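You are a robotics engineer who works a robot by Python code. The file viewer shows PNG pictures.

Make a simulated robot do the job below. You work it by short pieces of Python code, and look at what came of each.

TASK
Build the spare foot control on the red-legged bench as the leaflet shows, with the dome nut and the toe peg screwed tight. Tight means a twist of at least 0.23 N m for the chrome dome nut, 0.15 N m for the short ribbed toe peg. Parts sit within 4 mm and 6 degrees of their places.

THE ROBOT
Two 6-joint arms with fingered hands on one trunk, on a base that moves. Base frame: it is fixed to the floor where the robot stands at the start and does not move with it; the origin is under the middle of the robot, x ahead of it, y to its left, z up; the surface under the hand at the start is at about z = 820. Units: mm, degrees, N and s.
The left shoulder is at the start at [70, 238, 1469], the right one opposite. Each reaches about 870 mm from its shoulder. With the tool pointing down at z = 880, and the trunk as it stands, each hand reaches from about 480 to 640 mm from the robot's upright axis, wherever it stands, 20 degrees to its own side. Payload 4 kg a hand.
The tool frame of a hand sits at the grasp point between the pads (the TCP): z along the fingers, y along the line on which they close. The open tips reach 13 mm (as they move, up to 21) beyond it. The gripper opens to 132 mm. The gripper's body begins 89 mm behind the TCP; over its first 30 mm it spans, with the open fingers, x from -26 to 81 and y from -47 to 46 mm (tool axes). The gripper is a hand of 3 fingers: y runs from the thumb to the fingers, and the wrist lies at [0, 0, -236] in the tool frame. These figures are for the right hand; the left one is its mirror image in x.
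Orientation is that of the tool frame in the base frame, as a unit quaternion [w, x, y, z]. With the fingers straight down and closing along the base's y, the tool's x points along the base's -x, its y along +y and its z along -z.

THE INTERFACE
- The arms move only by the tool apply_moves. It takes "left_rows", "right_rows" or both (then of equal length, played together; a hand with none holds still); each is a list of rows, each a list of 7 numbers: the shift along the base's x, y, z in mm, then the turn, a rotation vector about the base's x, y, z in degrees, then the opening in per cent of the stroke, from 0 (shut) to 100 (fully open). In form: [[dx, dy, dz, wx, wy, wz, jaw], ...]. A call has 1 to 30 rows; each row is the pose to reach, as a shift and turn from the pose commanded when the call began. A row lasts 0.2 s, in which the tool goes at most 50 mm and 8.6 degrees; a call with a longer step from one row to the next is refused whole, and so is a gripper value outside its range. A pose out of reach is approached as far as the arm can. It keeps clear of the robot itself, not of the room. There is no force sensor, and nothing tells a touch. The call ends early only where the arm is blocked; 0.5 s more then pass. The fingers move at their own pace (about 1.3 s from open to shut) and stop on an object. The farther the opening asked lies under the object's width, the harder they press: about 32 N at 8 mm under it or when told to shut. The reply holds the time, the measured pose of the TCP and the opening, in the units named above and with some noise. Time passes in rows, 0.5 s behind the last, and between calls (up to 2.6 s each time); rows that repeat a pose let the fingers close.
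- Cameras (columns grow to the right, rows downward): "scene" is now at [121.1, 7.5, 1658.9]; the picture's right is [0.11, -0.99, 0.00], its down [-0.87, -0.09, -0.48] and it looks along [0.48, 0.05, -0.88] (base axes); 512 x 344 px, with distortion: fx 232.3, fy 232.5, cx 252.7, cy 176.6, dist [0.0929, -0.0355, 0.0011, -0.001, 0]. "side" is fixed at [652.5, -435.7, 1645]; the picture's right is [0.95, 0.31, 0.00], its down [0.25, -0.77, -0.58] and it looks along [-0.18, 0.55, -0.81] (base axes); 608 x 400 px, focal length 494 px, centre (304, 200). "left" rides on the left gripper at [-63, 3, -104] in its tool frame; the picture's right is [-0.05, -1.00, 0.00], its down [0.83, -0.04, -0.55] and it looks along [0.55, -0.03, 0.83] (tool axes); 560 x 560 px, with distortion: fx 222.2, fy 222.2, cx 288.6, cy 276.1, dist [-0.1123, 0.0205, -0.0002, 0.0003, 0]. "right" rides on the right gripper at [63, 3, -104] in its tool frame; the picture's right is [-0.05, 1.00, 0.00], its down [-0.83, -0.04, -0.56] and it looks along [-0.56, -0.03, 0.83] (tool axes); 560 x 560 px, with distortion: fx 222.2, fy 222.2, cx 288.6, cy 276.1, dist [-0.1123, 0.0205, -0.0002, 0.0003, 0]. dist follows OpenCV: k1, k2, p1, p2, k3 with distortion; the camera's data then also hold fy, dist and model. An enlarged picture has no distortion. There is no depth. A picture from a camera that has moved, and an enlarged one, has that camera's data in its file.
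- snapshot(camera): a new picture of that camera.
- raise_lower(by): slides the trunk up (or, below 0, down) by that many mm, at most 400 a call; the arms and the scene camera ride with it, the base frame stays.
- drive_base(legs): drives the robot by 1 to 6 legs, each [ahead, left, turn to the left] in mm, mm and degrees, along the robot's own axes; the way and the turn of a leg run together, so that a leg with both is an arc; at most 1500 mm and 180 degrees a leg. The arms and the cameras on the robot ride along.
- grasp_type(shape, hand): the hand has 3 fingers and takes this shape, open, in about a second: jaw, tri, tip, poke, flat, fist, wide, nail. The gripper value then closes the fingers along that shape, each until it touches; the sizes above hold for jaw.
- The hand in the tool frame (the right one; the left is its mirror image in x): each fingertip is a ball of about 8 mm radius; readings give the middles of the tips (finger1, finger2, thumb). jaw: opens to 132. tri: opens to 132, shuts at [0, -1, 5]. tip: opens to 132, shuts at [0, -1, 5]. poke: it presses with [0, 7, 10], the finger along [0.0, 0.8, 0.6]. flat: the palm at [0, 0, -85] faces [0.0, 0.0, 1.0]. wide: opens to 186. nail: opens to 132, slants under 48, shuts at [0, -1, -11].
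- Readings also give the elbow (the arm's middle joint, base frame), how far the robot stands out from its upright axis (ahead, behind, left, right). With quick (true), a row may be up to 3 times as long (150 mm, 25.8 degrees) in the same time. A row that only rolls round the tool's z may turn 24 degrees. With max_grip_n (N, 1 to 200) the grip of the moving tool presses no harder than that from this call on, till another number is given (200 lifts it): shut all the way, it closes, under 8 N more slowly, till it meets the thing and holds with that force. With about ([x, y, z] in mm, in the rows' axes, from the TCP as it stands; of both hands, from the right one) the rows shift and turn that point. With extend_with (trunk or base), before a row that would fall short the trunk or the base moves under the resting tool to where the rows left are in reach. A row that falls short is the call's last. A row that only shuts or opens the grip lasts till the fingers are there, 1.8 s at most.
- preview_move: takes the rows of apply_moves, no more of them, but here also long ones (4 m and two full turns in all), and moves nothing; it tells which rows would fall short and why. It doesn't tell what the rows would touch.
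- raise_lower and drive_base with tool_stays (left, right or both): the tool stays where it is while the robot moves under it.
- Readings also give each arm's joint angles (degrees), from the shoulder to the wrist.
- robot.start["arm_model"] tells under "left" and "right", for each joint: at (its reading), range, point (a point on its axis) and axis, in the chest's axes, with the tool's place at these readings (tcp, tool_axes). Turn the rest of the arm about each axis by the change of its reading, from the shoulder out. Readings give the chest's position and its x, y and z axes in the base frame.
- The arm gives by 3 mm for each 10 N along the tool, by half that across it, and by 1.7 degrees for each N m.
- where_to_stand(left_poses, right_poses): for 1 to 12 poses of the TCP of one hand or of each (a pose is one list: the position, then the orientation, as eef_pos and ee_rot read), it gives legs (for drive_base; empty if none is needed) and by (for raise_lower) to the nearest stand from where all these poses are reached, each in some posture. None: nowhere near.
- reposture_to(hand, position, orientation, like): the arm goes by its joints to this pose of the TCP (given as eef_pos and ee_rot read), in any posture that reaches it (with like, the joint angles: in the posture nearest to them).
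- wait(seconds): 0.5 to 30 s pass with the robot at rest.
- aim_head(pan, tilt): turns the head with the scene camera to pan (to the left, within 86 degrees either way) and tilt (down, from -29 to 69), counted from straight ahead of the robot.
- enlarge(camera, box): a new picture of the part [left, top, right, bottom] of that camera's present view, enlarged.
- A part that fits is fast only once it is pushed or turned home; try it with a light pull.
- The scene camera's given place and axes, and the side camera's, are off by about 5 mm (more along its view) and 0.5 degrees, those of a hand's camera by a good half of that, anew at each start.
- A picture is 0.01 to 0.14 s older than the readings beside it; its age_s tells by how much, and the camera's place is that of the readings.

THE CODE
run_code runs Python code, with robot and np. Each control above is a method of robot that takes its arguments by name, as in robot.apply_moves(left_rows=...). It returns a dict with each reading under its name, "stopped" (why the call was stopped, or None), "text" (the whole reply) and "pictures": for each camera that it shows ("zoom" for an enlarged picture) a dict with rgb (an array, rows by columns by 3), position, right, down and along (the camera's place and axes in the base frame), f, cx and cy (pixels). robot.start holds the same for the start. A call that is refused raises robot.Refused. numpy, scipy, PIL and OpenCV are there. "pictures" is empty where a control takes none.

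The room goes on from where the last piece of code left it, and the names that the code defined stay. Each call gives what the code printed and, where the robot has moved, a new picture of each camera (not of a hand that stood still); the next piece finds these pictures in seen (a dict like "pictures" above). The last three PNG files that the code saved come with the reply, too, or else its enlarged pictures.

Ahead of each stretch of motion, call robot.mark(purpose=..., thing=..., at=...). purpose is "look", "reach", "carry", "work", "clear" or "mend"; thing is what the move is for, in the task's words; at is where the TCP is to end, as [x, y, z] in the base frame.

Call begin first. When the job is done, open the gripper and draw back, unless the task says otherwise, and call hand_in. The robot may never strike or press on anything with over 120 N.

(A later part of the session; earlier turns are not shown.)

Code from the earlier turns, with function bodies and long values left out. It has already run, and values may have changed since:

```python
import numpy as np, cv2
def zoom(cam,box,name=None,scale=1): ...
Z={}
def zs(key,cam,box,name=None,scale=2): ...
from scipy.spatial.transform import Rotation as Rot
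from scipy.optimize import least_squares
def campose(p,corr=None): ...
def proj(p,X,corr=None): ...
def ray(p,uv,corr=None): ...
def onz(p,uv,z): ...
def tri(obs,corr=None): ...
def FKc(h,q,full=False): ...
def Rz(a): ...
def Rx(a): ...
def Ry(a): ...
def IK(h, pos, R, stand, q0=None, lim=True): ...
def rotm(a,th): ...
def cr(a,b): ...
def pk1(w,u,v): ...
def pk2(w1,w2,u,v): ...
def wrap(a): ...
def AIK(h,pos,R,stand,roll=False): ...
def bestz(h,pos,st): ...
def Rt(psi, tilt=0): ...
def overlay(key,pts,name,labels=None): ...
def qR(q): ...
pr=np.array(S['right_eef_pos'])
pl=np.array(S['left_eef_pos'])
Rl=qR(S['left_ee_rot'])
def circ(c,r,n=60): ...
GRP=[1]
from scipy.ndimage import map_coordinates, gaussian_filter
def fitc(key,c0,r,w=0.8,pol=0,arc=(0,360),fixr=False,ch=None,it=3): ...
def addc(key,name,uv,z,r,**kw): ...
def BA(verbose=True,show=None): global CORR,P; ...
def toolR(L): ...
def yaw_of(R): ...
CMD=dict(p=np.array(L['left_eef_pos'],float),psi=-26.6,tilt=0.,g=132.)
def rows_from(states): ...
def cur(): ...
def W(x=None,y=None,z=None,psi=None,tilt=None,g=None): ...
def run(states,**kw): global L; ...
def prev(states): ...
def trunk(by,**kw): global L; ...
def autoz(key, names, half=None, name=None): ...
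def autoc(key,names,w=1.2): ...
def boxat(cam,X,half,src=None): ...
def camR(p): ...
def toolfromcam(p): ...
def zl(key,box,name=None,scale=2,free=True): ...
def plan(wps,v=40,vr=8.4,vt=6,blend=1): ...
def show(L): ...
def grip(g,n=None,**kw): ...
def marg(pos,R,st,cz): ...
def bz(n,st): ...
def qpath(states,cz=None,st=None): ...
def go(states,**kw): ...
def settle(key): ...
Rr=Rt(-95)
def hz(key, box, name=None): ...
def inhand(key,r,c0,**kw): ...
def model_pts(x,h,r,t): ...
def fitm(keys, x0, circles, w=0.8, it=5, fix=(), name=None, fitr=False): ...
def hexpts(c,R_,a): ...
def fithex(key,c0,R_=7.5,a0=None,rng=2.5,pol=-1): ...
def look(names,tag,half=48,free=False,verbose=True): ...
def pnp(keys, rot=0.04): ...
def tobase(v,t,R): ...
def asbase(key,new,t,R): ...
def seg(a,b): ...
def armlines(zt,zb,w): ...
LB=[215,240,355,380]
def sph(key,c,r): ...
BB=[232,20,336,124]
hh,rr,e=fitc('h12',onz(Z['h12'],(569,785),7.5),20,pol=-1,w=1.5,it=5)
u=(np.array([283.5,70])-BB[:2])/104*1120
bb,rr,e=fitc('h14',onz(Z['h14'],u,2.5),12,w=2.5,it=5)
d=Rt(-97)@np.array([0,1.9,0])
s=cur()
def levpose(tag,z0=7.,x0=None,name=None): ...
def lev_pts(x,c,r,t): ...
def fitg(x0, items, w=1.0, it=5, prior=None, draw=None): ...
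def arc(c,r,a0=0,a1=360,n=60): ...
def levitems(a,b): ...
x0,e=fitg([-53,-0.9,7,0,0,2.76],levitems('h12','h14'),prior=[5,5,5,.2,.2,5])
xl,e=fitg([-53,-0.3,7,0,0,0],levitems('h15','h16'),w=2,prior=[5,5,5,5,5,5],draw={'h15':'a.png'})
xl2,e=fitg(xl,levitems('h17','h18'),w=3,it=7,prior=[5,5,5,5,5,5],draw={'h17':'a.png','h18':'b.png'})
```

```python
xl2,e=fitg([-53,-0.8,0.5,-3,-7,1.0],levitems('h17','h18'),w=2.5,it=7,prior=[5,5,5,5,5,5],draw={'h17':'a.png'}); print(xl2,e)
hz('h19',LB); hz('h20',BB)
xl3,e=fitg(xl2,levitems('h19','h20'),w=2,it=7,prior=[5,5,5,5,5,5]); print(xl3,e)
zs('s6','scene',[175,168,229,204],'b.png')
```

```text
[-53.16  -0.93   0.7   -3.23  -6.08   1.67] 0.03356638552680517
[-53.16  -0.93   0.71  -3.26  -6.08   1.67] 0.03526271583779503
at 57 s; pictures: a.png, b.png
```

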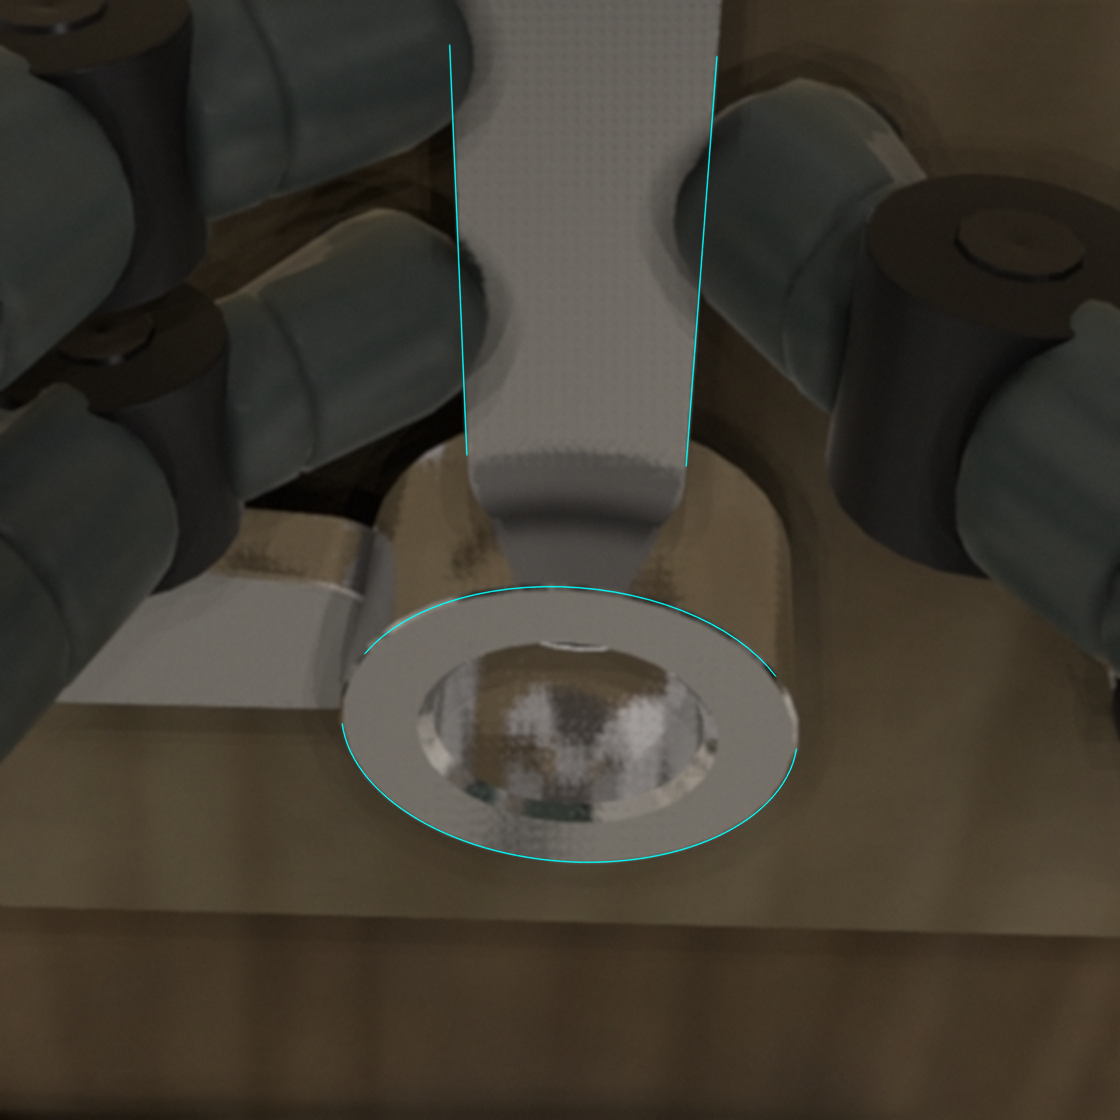

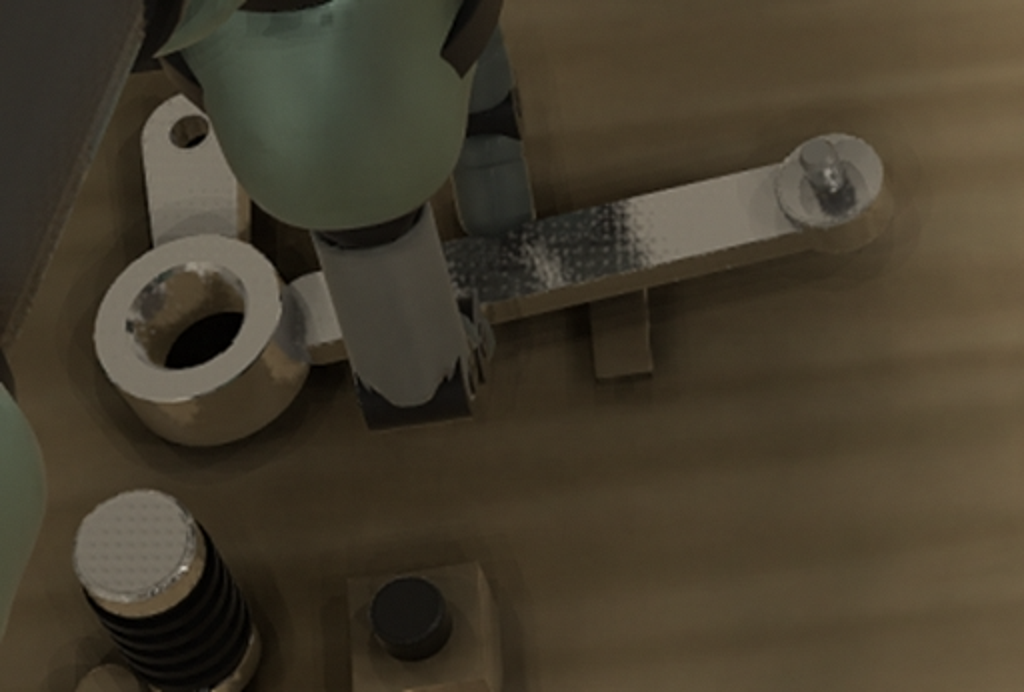

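```python
robot.mark(purpose='mend',thing='lever',at=[526,-18,860])
go(plan([W(z=845.5)],v=3))
s=cur(); s[5]=32
st=np.r_[[s],plan([W(527,-19,888,g=32)],v=18)]; st[:,5]=32
go(st)
L=robot.grasp_type(shape='nail',hand='left'); CMD['g']=132; GRP[0]+=1; show(L)
go(plan([W(z=875,g=30)],v=2.5))
hz('h21',[190,190,390,390],'a.png'); zs('s7','scene',[165,160,225,200],'b.png');
```

```text
t 58.3 stop None cmd [525.74 -30.86 845.5 ] psi -94.2 d [-0.94 -0.94  1.2 ] dcam None roterr [ 0.17  0.32 -0.21] w 15.4
  tips [[-12.1, 16.6, 6.0], [12.0, 15.8, 5.4], [0.0, -17.0, 3.6]] q [22.5, 2.1, 0.0, 50.9, 2.0, -73.6, 15.2] chest z 1488.9
t 60.2 stop None cmd [527. -19. 888.] psi -94.2 d [-1.4  1.   1. ] dcam None roterr [ 0.17  0.32 -0.21] w 31.8
  tips [[-11.7, 24.9, 6.9], [11.7, 23.9, 4.7], [-0.3, -25.4, 4.7]] q [18.8, 3.8, 0.0, 64.1, 3.5, -83.2, 15.0] chest z 1488.9
t 61.1 stop None cmd [527. -19. 888.] psi -94.2 d [-1.4  0.7  1. ] dcam None roterr [ 0.17  0.32 -0.21] w 132.0
  tips [[-12.3, 73.6, 5.2], [12.1, 73.0, 5.8], [0.3, -73.4, 5.3]] q [18.8, 3.7, 0.0, 64.1, 3.5, -83.1, 15.0] chest z 1489.1
t 63.0 stop None cmd [527. -19. 875.] psi -94.2 d [ 0.1 -0.7  3.2] dcam None roterr [ 0.17  0.32 -0.21] w 50.8
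  tips [[-11.7, 27.6, -10.8], [12.2, 26.4, -10.6], [-0.4, -38.6, -3.6]] q [19.5, 3.6, 0.0, 60.9, 3.4, -80.6, 14.9] chest z 1489.1
at 63 s; pictures: scene, left, side, a.png, b.png
```

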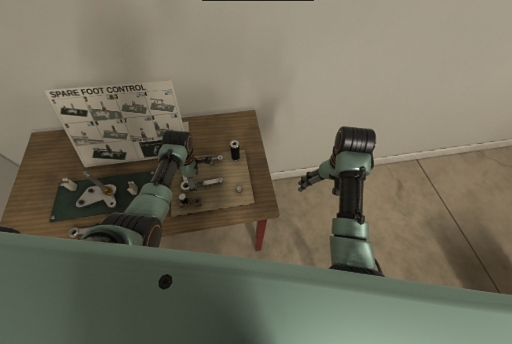

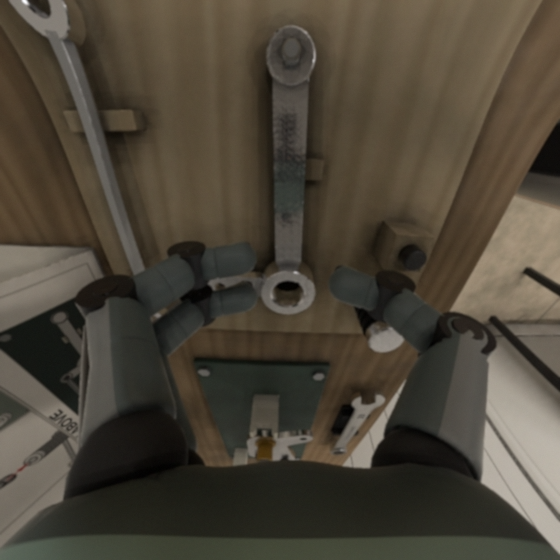

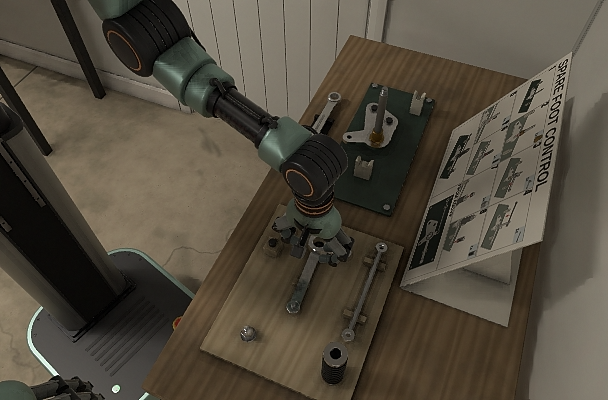

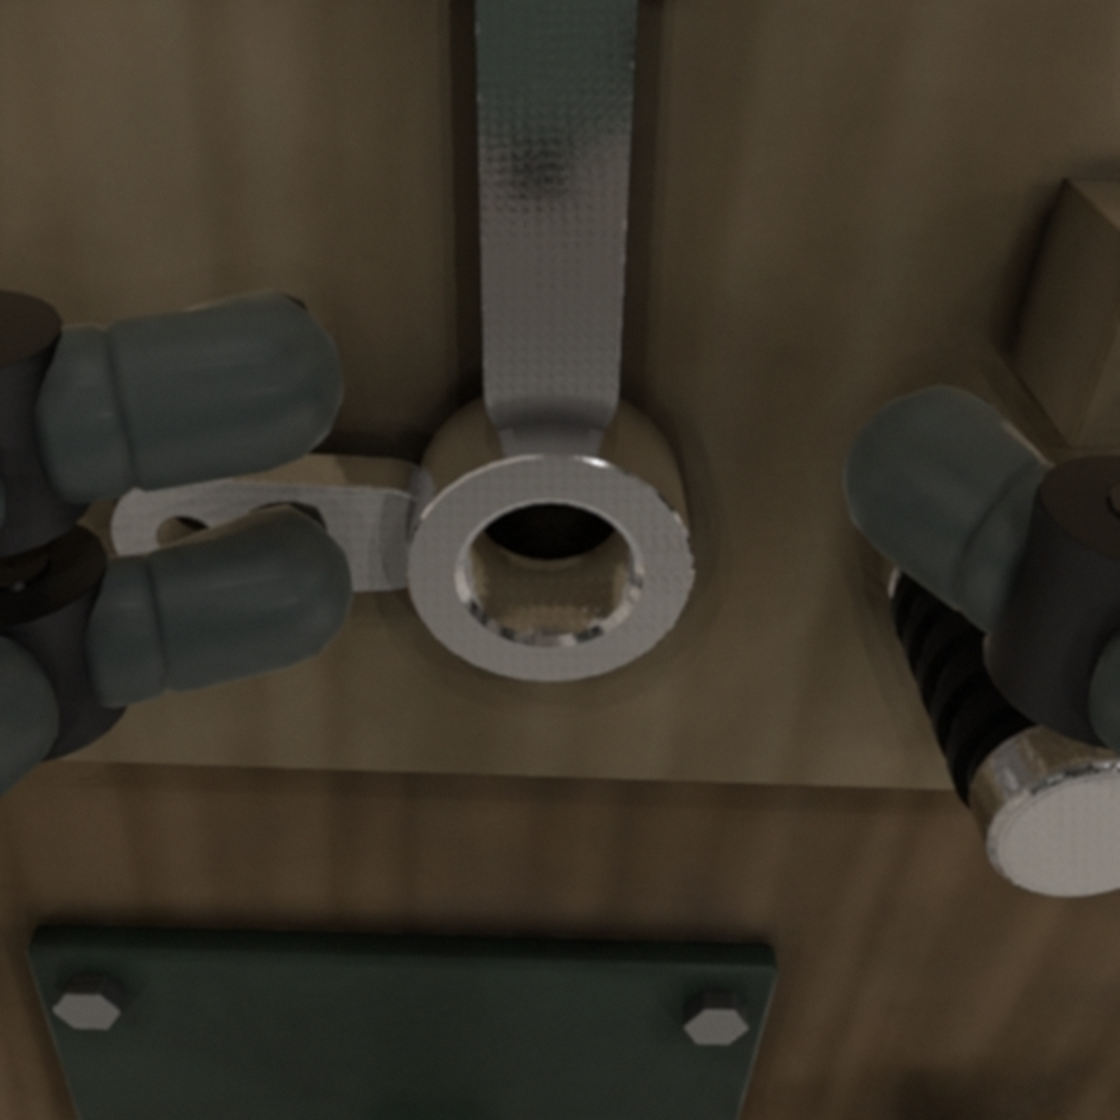

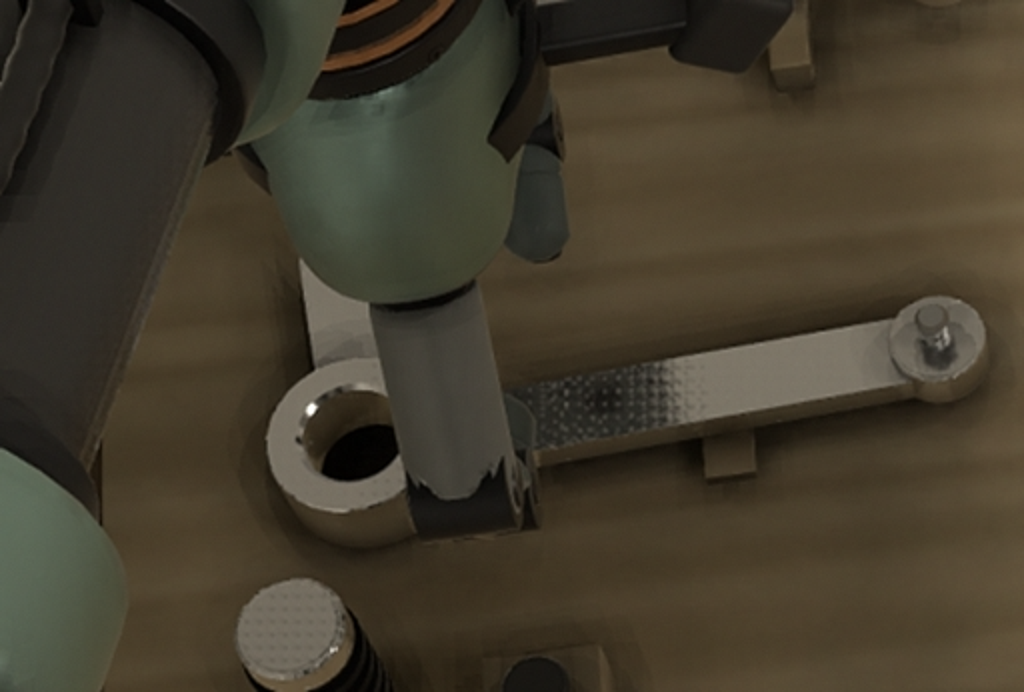

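```python
go(plan([W(z=866,g=26)],v=3))
hz('h22',[280,200,520,440],'a.png'); hz('h23',[60,190,300,430],'b.png')
hz('h24',[215,225,355,365]); hz('h25',[240,0,344,104])
xl,e=fitg([-42,-1,-15,0,0,0],levitems('h24','h25')[:2]+levitems('h24','h25')[3:],w=3,it=7,prior=[5,5,5,.2,.2,5],draw={'h24':'c.png'}); print(xl,e)
```

```text
t 64.5 stop None cmd [527. -19. 866.] psi -94.2 d [0.2 0.5 0.6] dcam None roterr [ 0.17  0.32 -0.37] w 25.7
  tips [[-12.0, 20.2, -10.7], [11.7, 21.5, -11.1], [-0.3, -22.5, -11.9]] q [20.1, 3.6, 0.0, 58.2, 3.4, -78.6, 14.7] chest z 1489.1
[-39.04  -2.05 -16.15  -0.89  -0.04   2.04] 0.04663567982253396
at 65 s; pictures: scene, left, side, a.png, b.png, c.png
```

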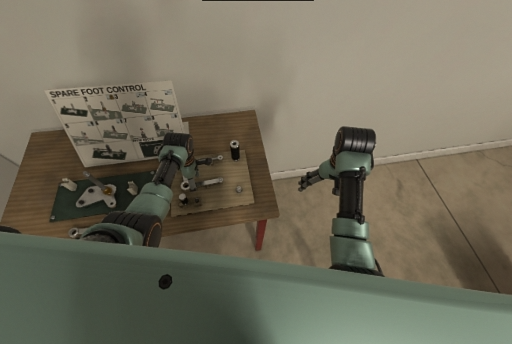

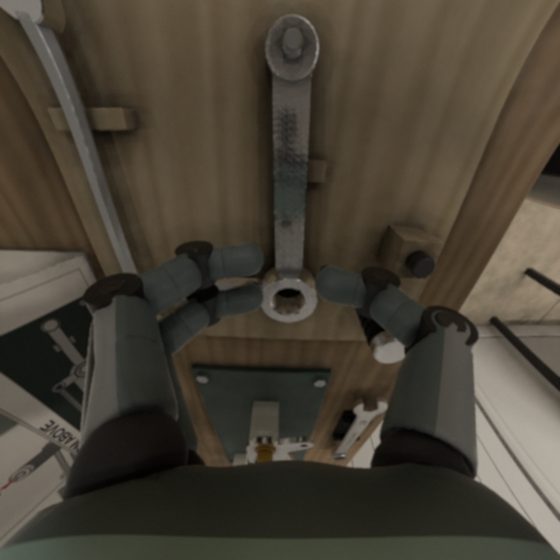

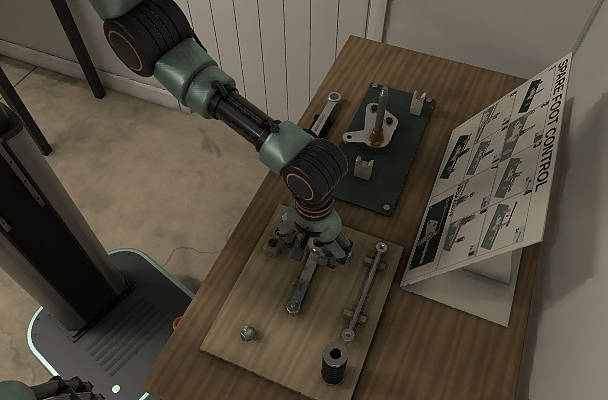

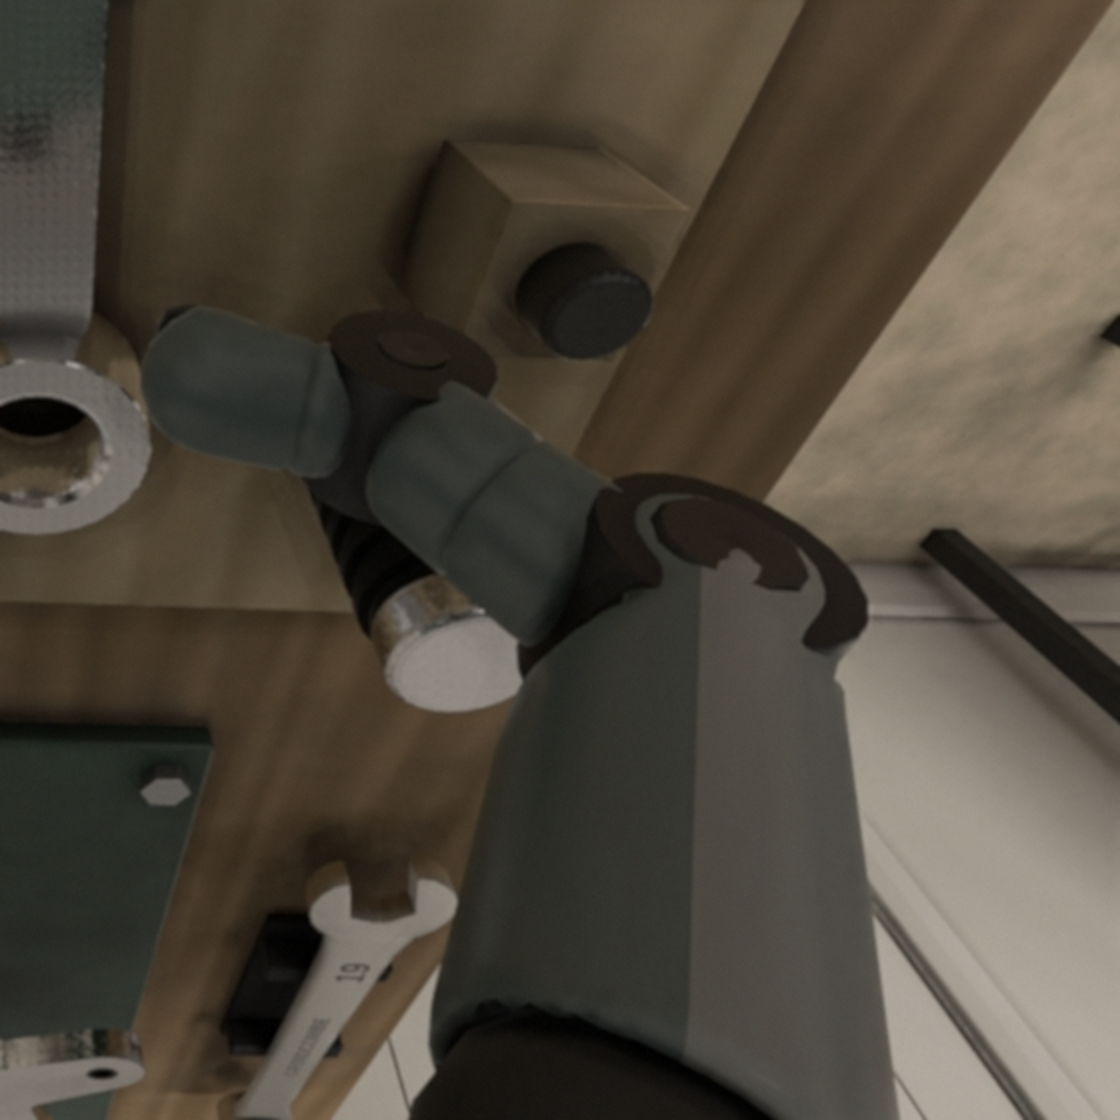

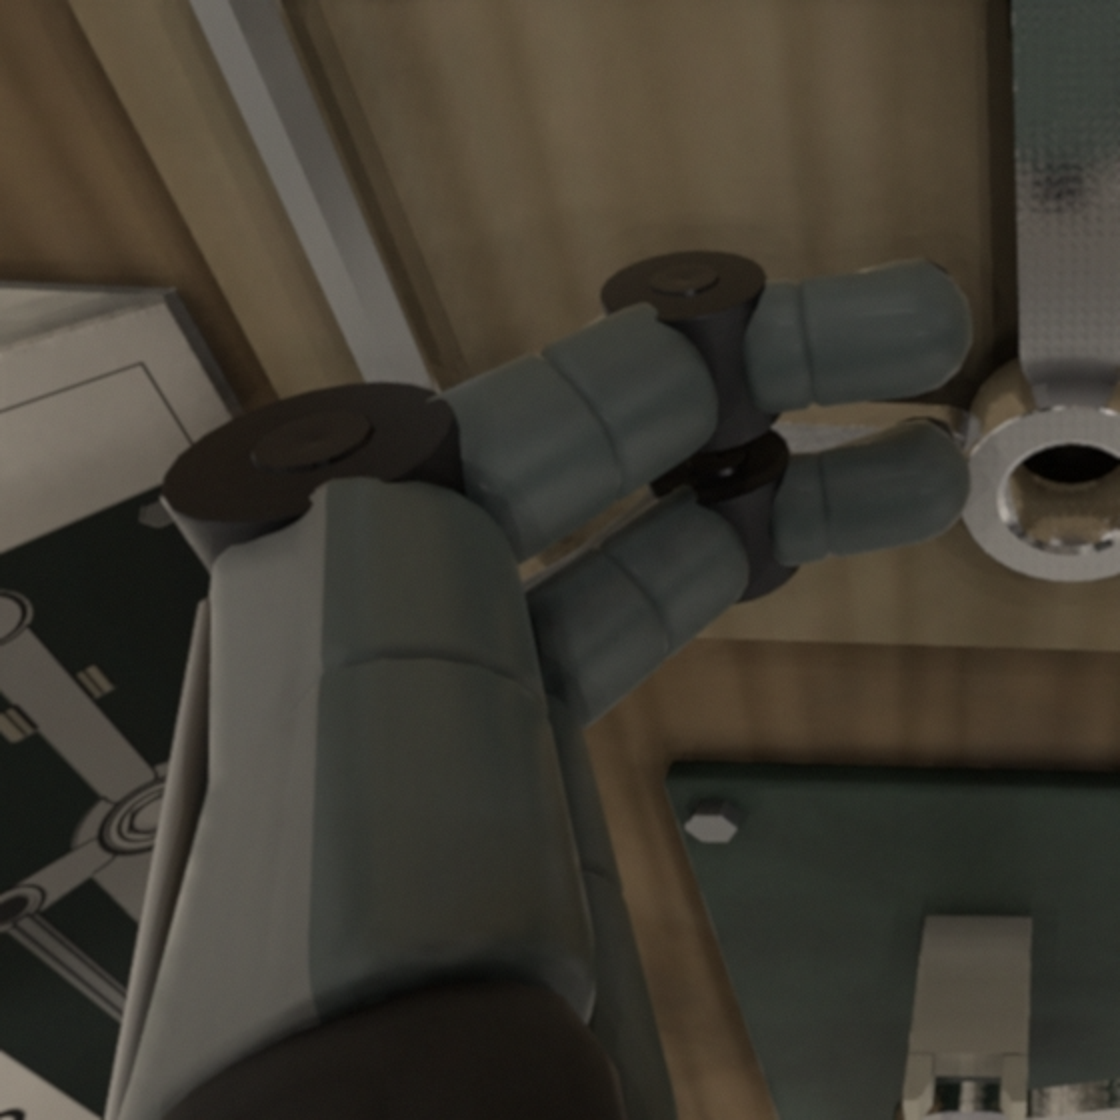

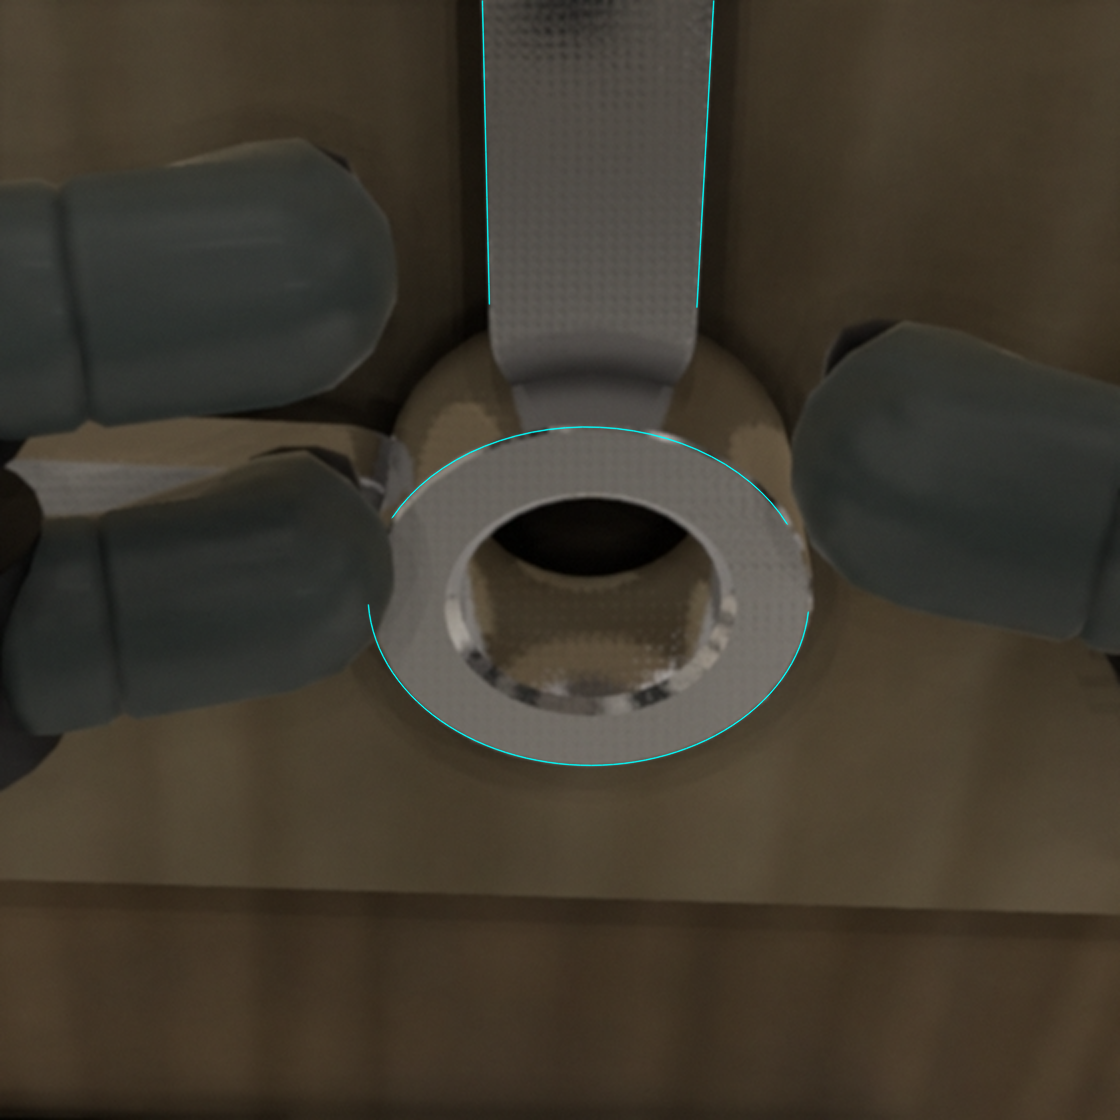

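```python
def onx(key,uv,x):
    C,d=ray(Z[key],uv); return C+d*(x-C[0])/d[0]
for xx in (9,10.5,12):
    print(xx,'thumb DIP',onx('h22',(413,350),xx),'PIP',onx('h22',(730,540),xx+1),'PIP outer',onx('h22',(866,610),xx+1), 'nail',onx('h22',(185,307),6))
    print('  f DIP',onx('h23',(686,280),xx+12),'PIP',onx('h23',(315,440),xx+13))
R=Rt(-94.6)
for uv in [(512,203),(686,209),(445,141),(598,147)]:
    print([onz(Z['h22'],uv,z) for z in ((-10,-12) if uv[1]>200 else (-35.5,))])
print('pin',onz(Z['h22'],(597,315),-2.5))
```

```text
9 thumb DIP [  9.   -41.96  20.25] PIP [ 10.   -58.3   49.54] PIP outer [ 10.   -64.38  56.73] nail [  6.   -18.45   7.71]
  f DIP [21.   39.28 22.68] PIP [22.   55.05 51.54]
10.5 thumb DIP [ 10.5  -40.69  22.57] PIP [ 11.5  -56.53  51.06] PIP outer [ 11.5  -62.44  58.05] nail [  6.   -18.45   7.71]
  f DIP [22.5  37.98 25.58] PIP [23.5  53.13 53.44]
12 thumb DIP [ 12.   -39.41  24.89] PIP [ 13.   -54.76  52.58] PIP outer [ 13.   -60.5   59.36] nail [  6.   -18.45   7.71]
  f DIP [24.   36.68 28.48] PIP [25.   51.21 55.34]
[array([ 14.19, -65.34, -10.  ]), array([ 13.34, -66.56, -12.  ])]
[array([ 14.41, -89.87, -10.  ]), array([ 13.56, -91.53, -12.  ])]
[array([ 13.55, -66.19, -35.5 ])]
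[array([ 13.7 , -91.52, -35.5 ])]
pin [  1.23 -78.56  -2.5 ]
at 65 s; pictures: none, as the robot has not moved
```

```python
def toolpts(key,pr,Rr):
    o=[]
    for z in (-138,-160):
        o.append(pr+arc([0,0,z],32)@Rr.T)
    bx=np.array([[-26,-12,-92],[-43,-12,-92],[-43,12,-92],[-26,12,-92],[-26,12,-115],[-43,12,-115],[-43,-12,-115],[-26,-12,-115],[-26,-12,-92]],float)
    return o,bx
o,bx=toolpts('d3',pr,Rr); overlay('d3',o+[pr+bx@Rr.T],'a.png')
o,bx=toolpts('s4',pl,Rl); overlay('s4',o+[pl+(bx*[-1,1,1])@Rl.T],'b.png')
zs('s8','scene',[140,125,220,195]); pp=CMD['p']; RR=Rt(-94.5); o,bx=toolpts('s8',pp,RR); overlay('s8',o+[pp+(bx*[-1,1,1])@RR.T],'c.png')
```

```text
at 65 s; pictures: a.png, b.png, c.png
```

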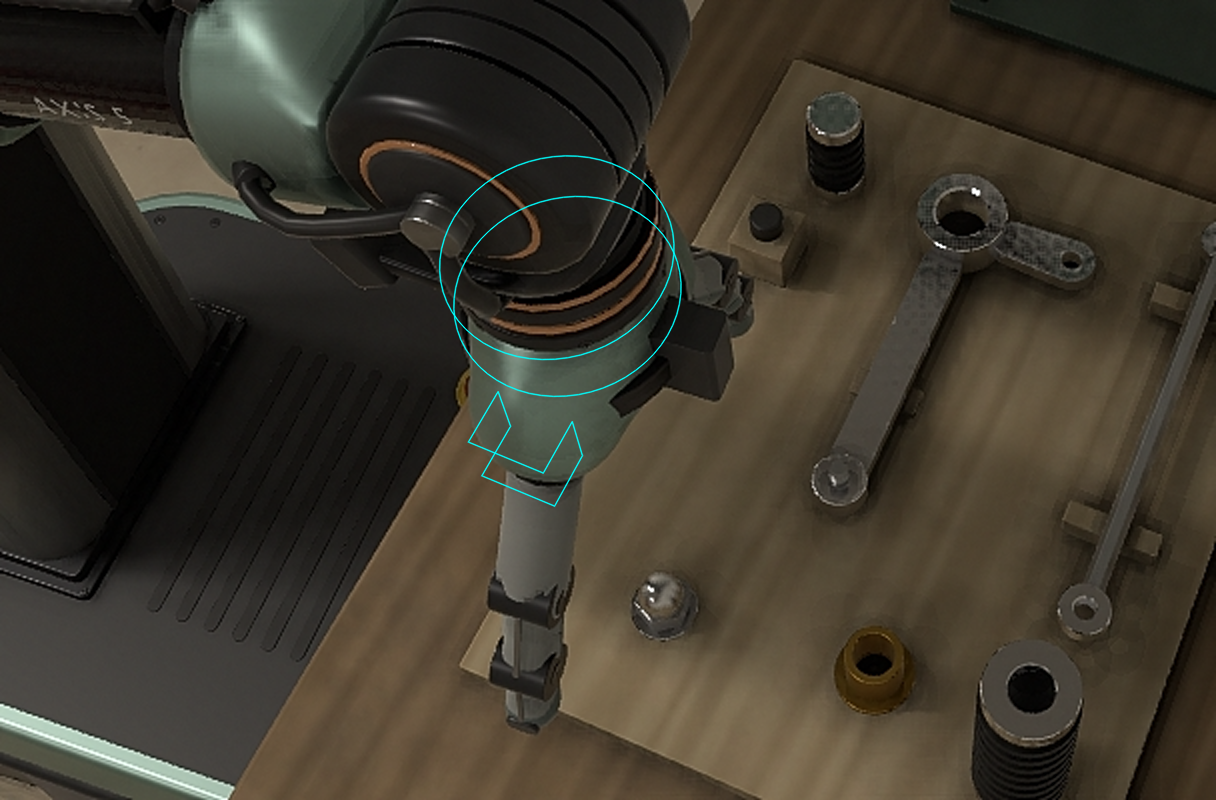

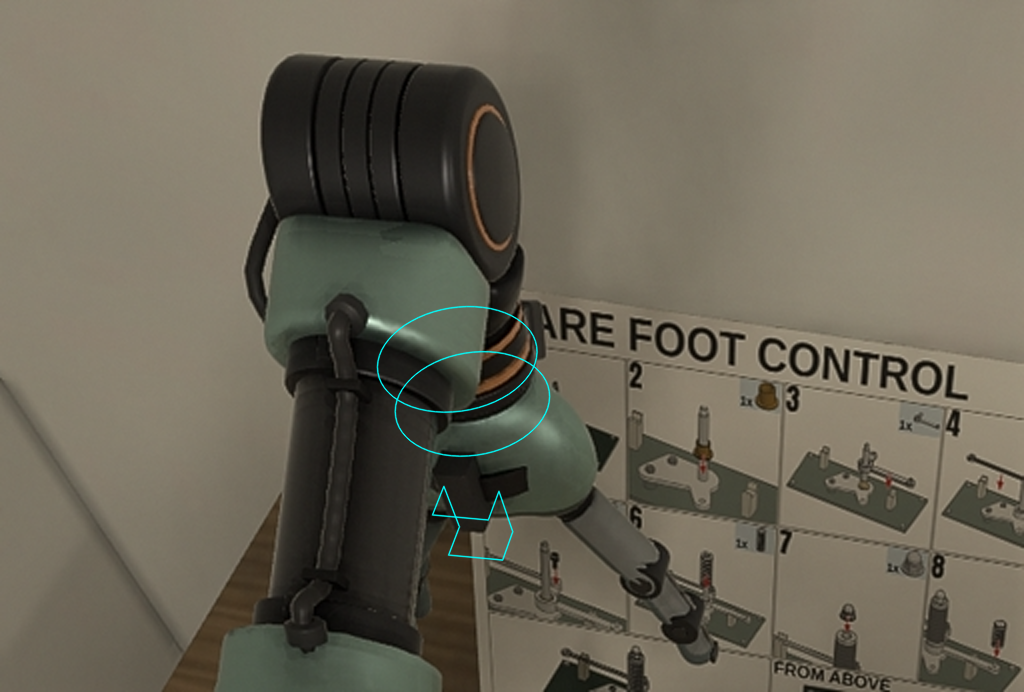

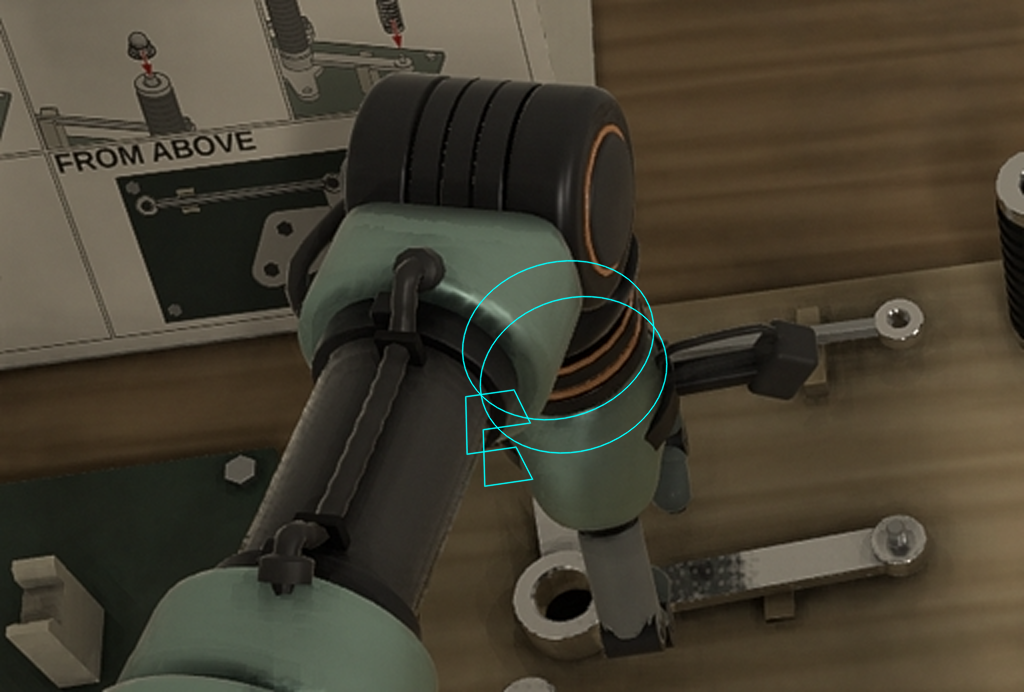

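```python
Rr=qR(robot.start['right_ee_rot'])
def toolray(key,uv,p_,R_,mir):
    C,d=ray(Z[key],uv); m=np.array([mir,1,1]); return (R_.T@(C-p_))*m,(R_.T@d)*m
for a,b in [((720,400),(485,531)),((706,353),(471,484))]:
    A=np.zeros((3,3));bb=np.zeros(3)
    for C,d in (toolray('d3',a,pr,Rr,-1),toolray('s4',b,pl,Rl,1)):
        M=np.eye(3)-np.outer(d,d);A+=M;bb+=M@C
    print(np.linalg.solve(A,bb))
```

```text
[  46.17   -8.53 -112.16]
[  42.71   -7.04 -134.69]
at 65 s; pictures: none, as the robot has not moved
```

```python
print('nail: thumb',onx('h24',(793,476),0.3),'near f',onx('h24',(397,275),12),'far f',onx('h24',(393,565),-11.7))
print('  nail edge',onx('h24',(830,360),5),onx('h24',(885,321),7))
print('jaw: thumb',onx('h12',(714,215),0.5),'far f',onx('h12',(445,330),-11.8))
hz('h26',[300,245,396,341],'a.png'); hz('h27',[180,225,276,321],'b.png');
```

```text
nail: thumb [  0.3  -12.65  16.82] near f [12.   11.75 14.35] far f [-11.7   12.55  12.09]
  nail edge [  5.   -15.09  10.71] [  7.   -18.55   9.  ]
jaw: thumb [ 0.5  -8.86  0.9 ] far f [-11.8    9.98  -1.41]
at 65 s; pictures: a.png, b.png
```

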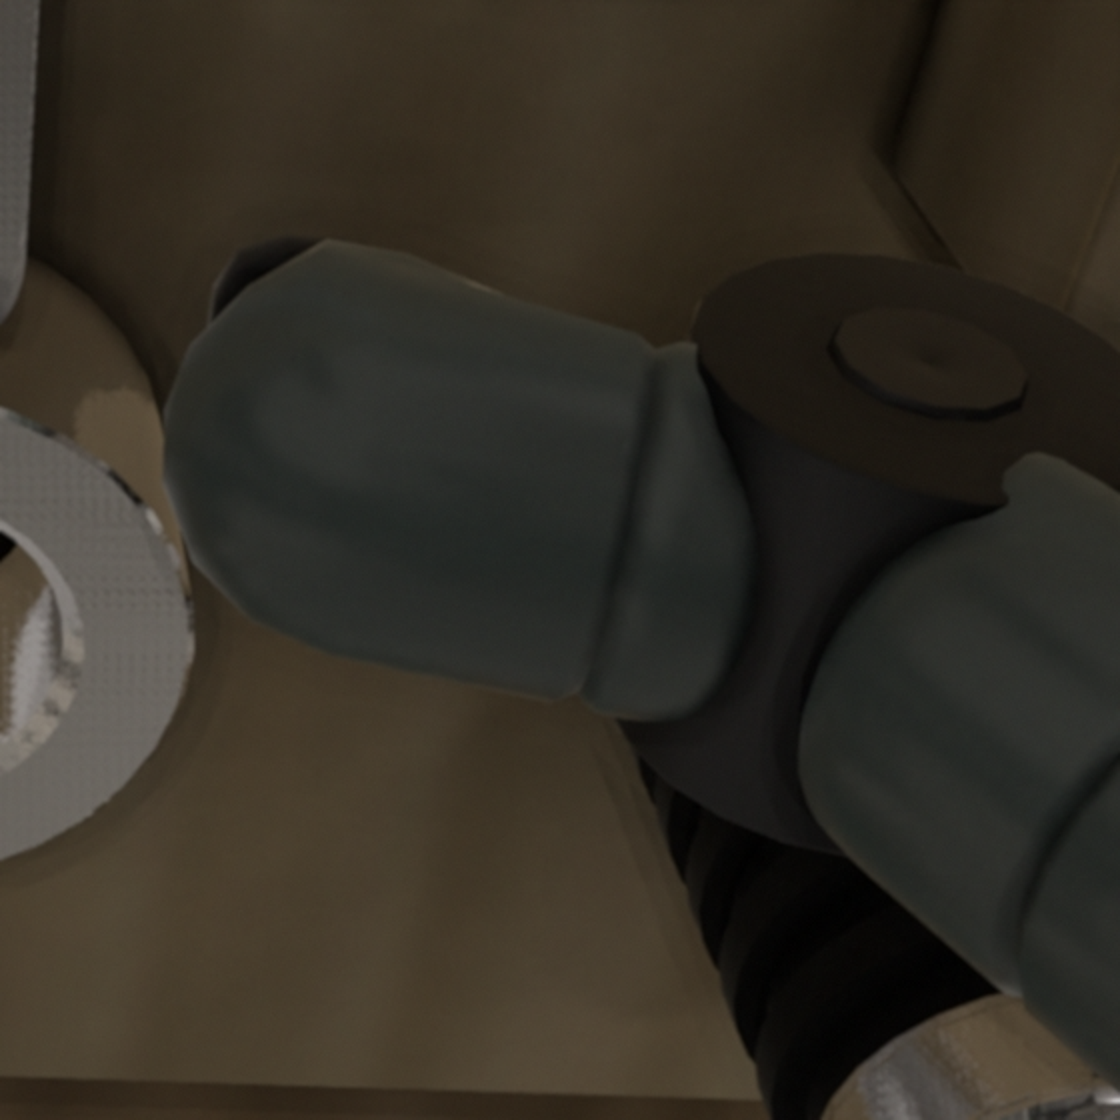

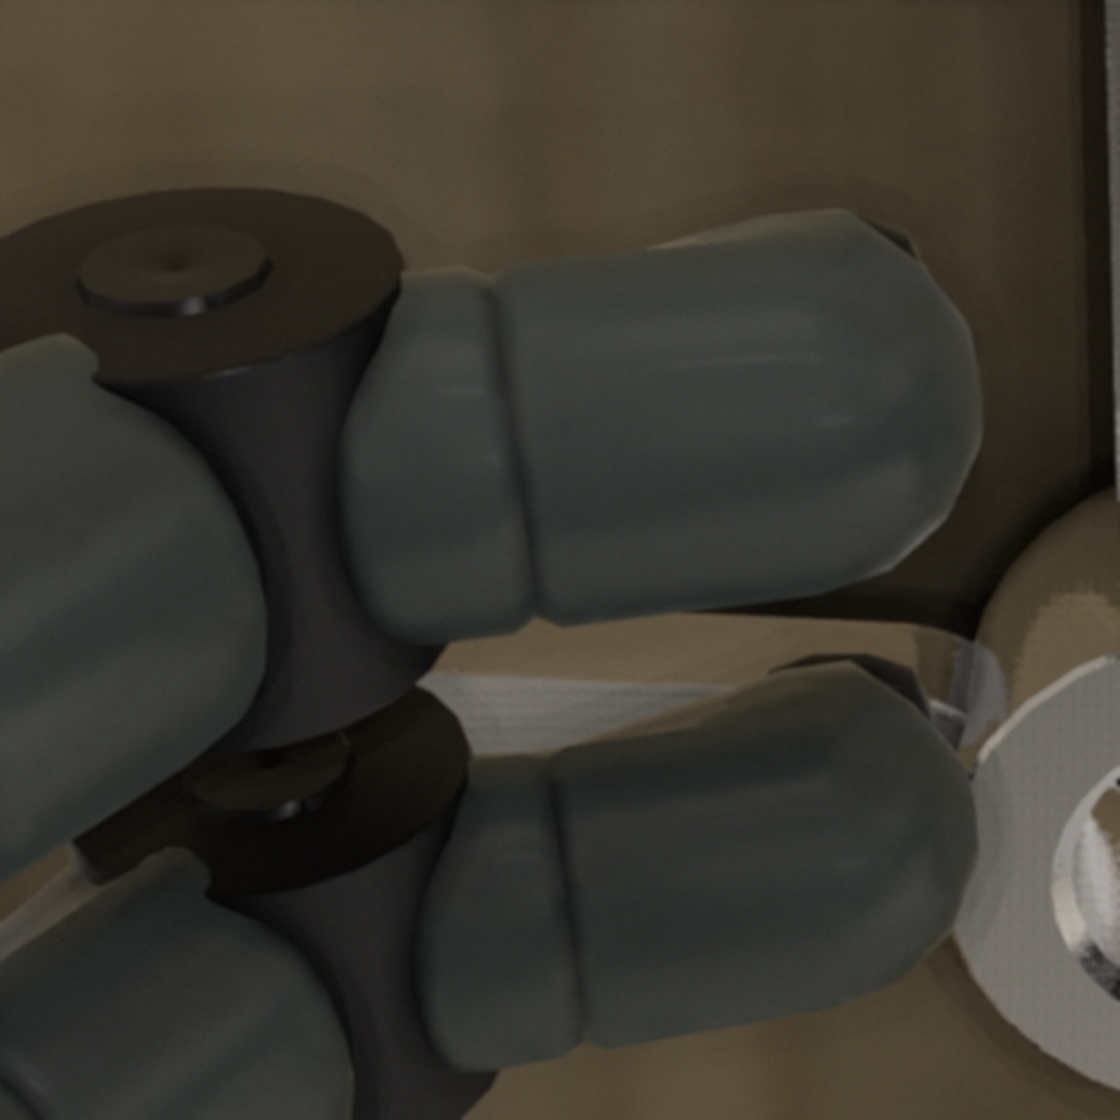

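```python
d=Rt(-94.6)@np.array([-5.5,0.2,0]); G=CMD['p']+d
go(plan([W(G[0],G[1],852,-92.3,g=28),W(z=835),W(z=828)],v=[8,9,3.5]))
hz('h28',LB,'a.png'); hz('h29',[240,10,344,114])
xl,e=fitg([-44,-0.7,22,0,0,0],levitems('h28','h29')[:2]+levitems('h28','h29')[3:],w=3,it=7,prior=[5,5,5,.2,.2,5]); print(xl,e)
```

```text
t 66.2 stop None cmd [526.76 -24.5  828.  ] psi -92.3 d [-1.56 -1.1   1.7 ] dcam None roterr [ 0.09  0.24 -0.45] w 26.5
  tips [[-12.4, 21.7, -10.3], [11.4, 21.4, -10.2], [0.4, -23.2, -12.4]] q [24.4, 2.6, 0.0, 44.3, 2.5, -68.9, 16.5] chest z 1489.1
[-46.53  -0.88  22.06   0.    -0.18   0.34] 0.01805431392937038
at 66 s; pictures: scene, left, side, a.png
```

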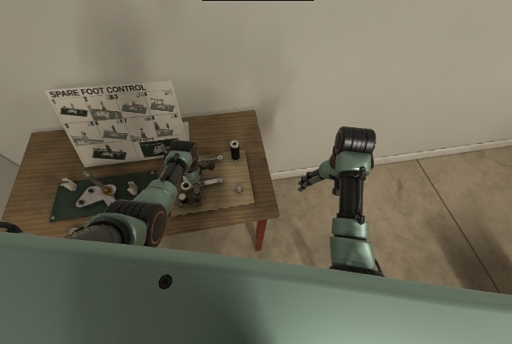

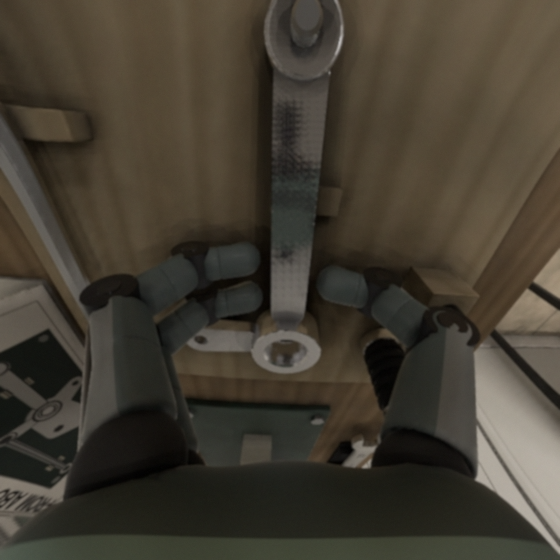

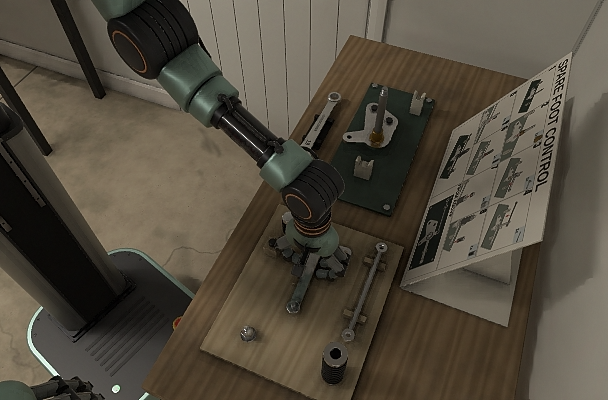

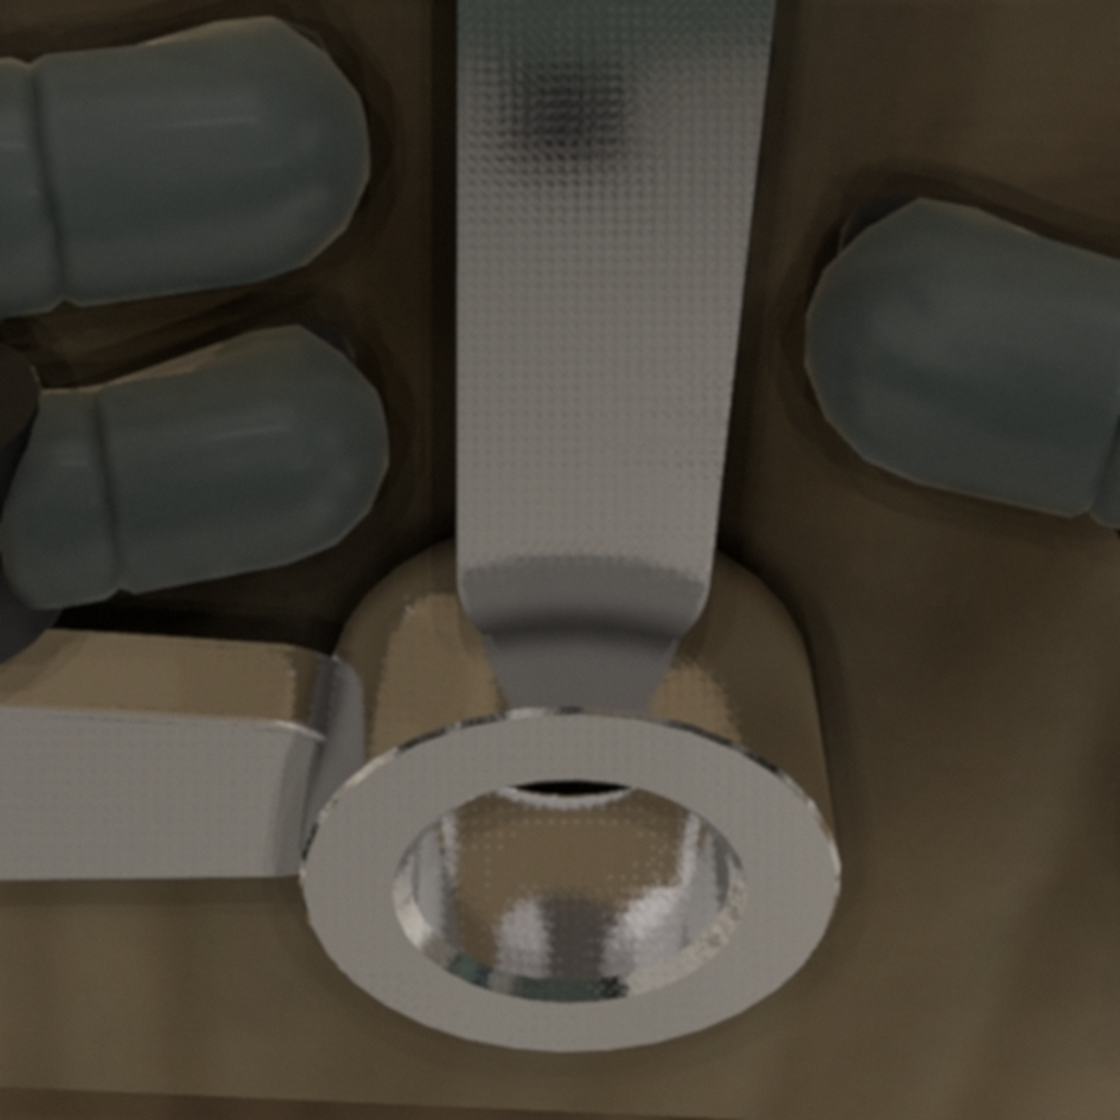

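```python
s=cur(); s[:3]+=Rt(-92.3)@np.array([3.0,0,0]); s[2]=826.5; s2=s.copy(); s2[5]=12
go(np.array([s,s2,s2,s2]))
def levfit(tag,x0,w=3,name=None):
    hz(tag+'a',LB); hz(tag+'b',[235,0,355,120])
    it=levitems(tag+'a',tag+'b'); it[2]=(tag+'b',arc([135,0,-5.2],11.5,70,290),-1)
    x,e=fitg(x0,it,w=w,it=7,prior=[5,5,5,5,5,5],draw={tag+'a':name} if name else None); print(tag,x,e); return x
xl=levfit('h30',[-44,-0.9,22.5,0,0,0.3],name='a.png')
robot.mark(purpose='carry',thing='lever',at=[566,256,1010])
go(plan([W(z=838)],v=4))
xl2=levfit('h31',xl,name='b.png')
```

```text
t 68.1 stop None cmd [526.88 -21.5  826.5 ] psi -92.3 d [-0.68  0.5   1.7 ] dcam None roterr [ 0.17  0.16 -0.45] w 13.0
  tips [[-11.4, 14.3, -10.9], [12.5, 12.8, -10.6], [0.1, -15.6, -11.4]] q [24.2, 3.0, 0.0, 44.3, 2.9, -68.6, 16.2] chest z 1489.1
h30 [-42.25  -1.79  23.86  -0.46  -0.07   0.87] 0.04501021569369576
t 69.5 stop None cmd [526.88 -21.5  838.  ] psi -92.3 d [-2.18  0.7   2.  ] dcam None roterr [ 0.09  0.24 -0.45] w 11.0
  tips [[-12.0, 11.5, -11.2], [12.3, 12.0, -12.0], [0.4, -13.9, -12.4]] q [22.6, 3.1, 0.0, 49.1, 3.0, -71.9, 16.3] chest z 1489.2
h31 [-42.45  -2.17  22.85  -2.62   4.49   1.69] 0.13537879203640477
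at 69 s; pictures: scene, left, side, a.png, b.png
```

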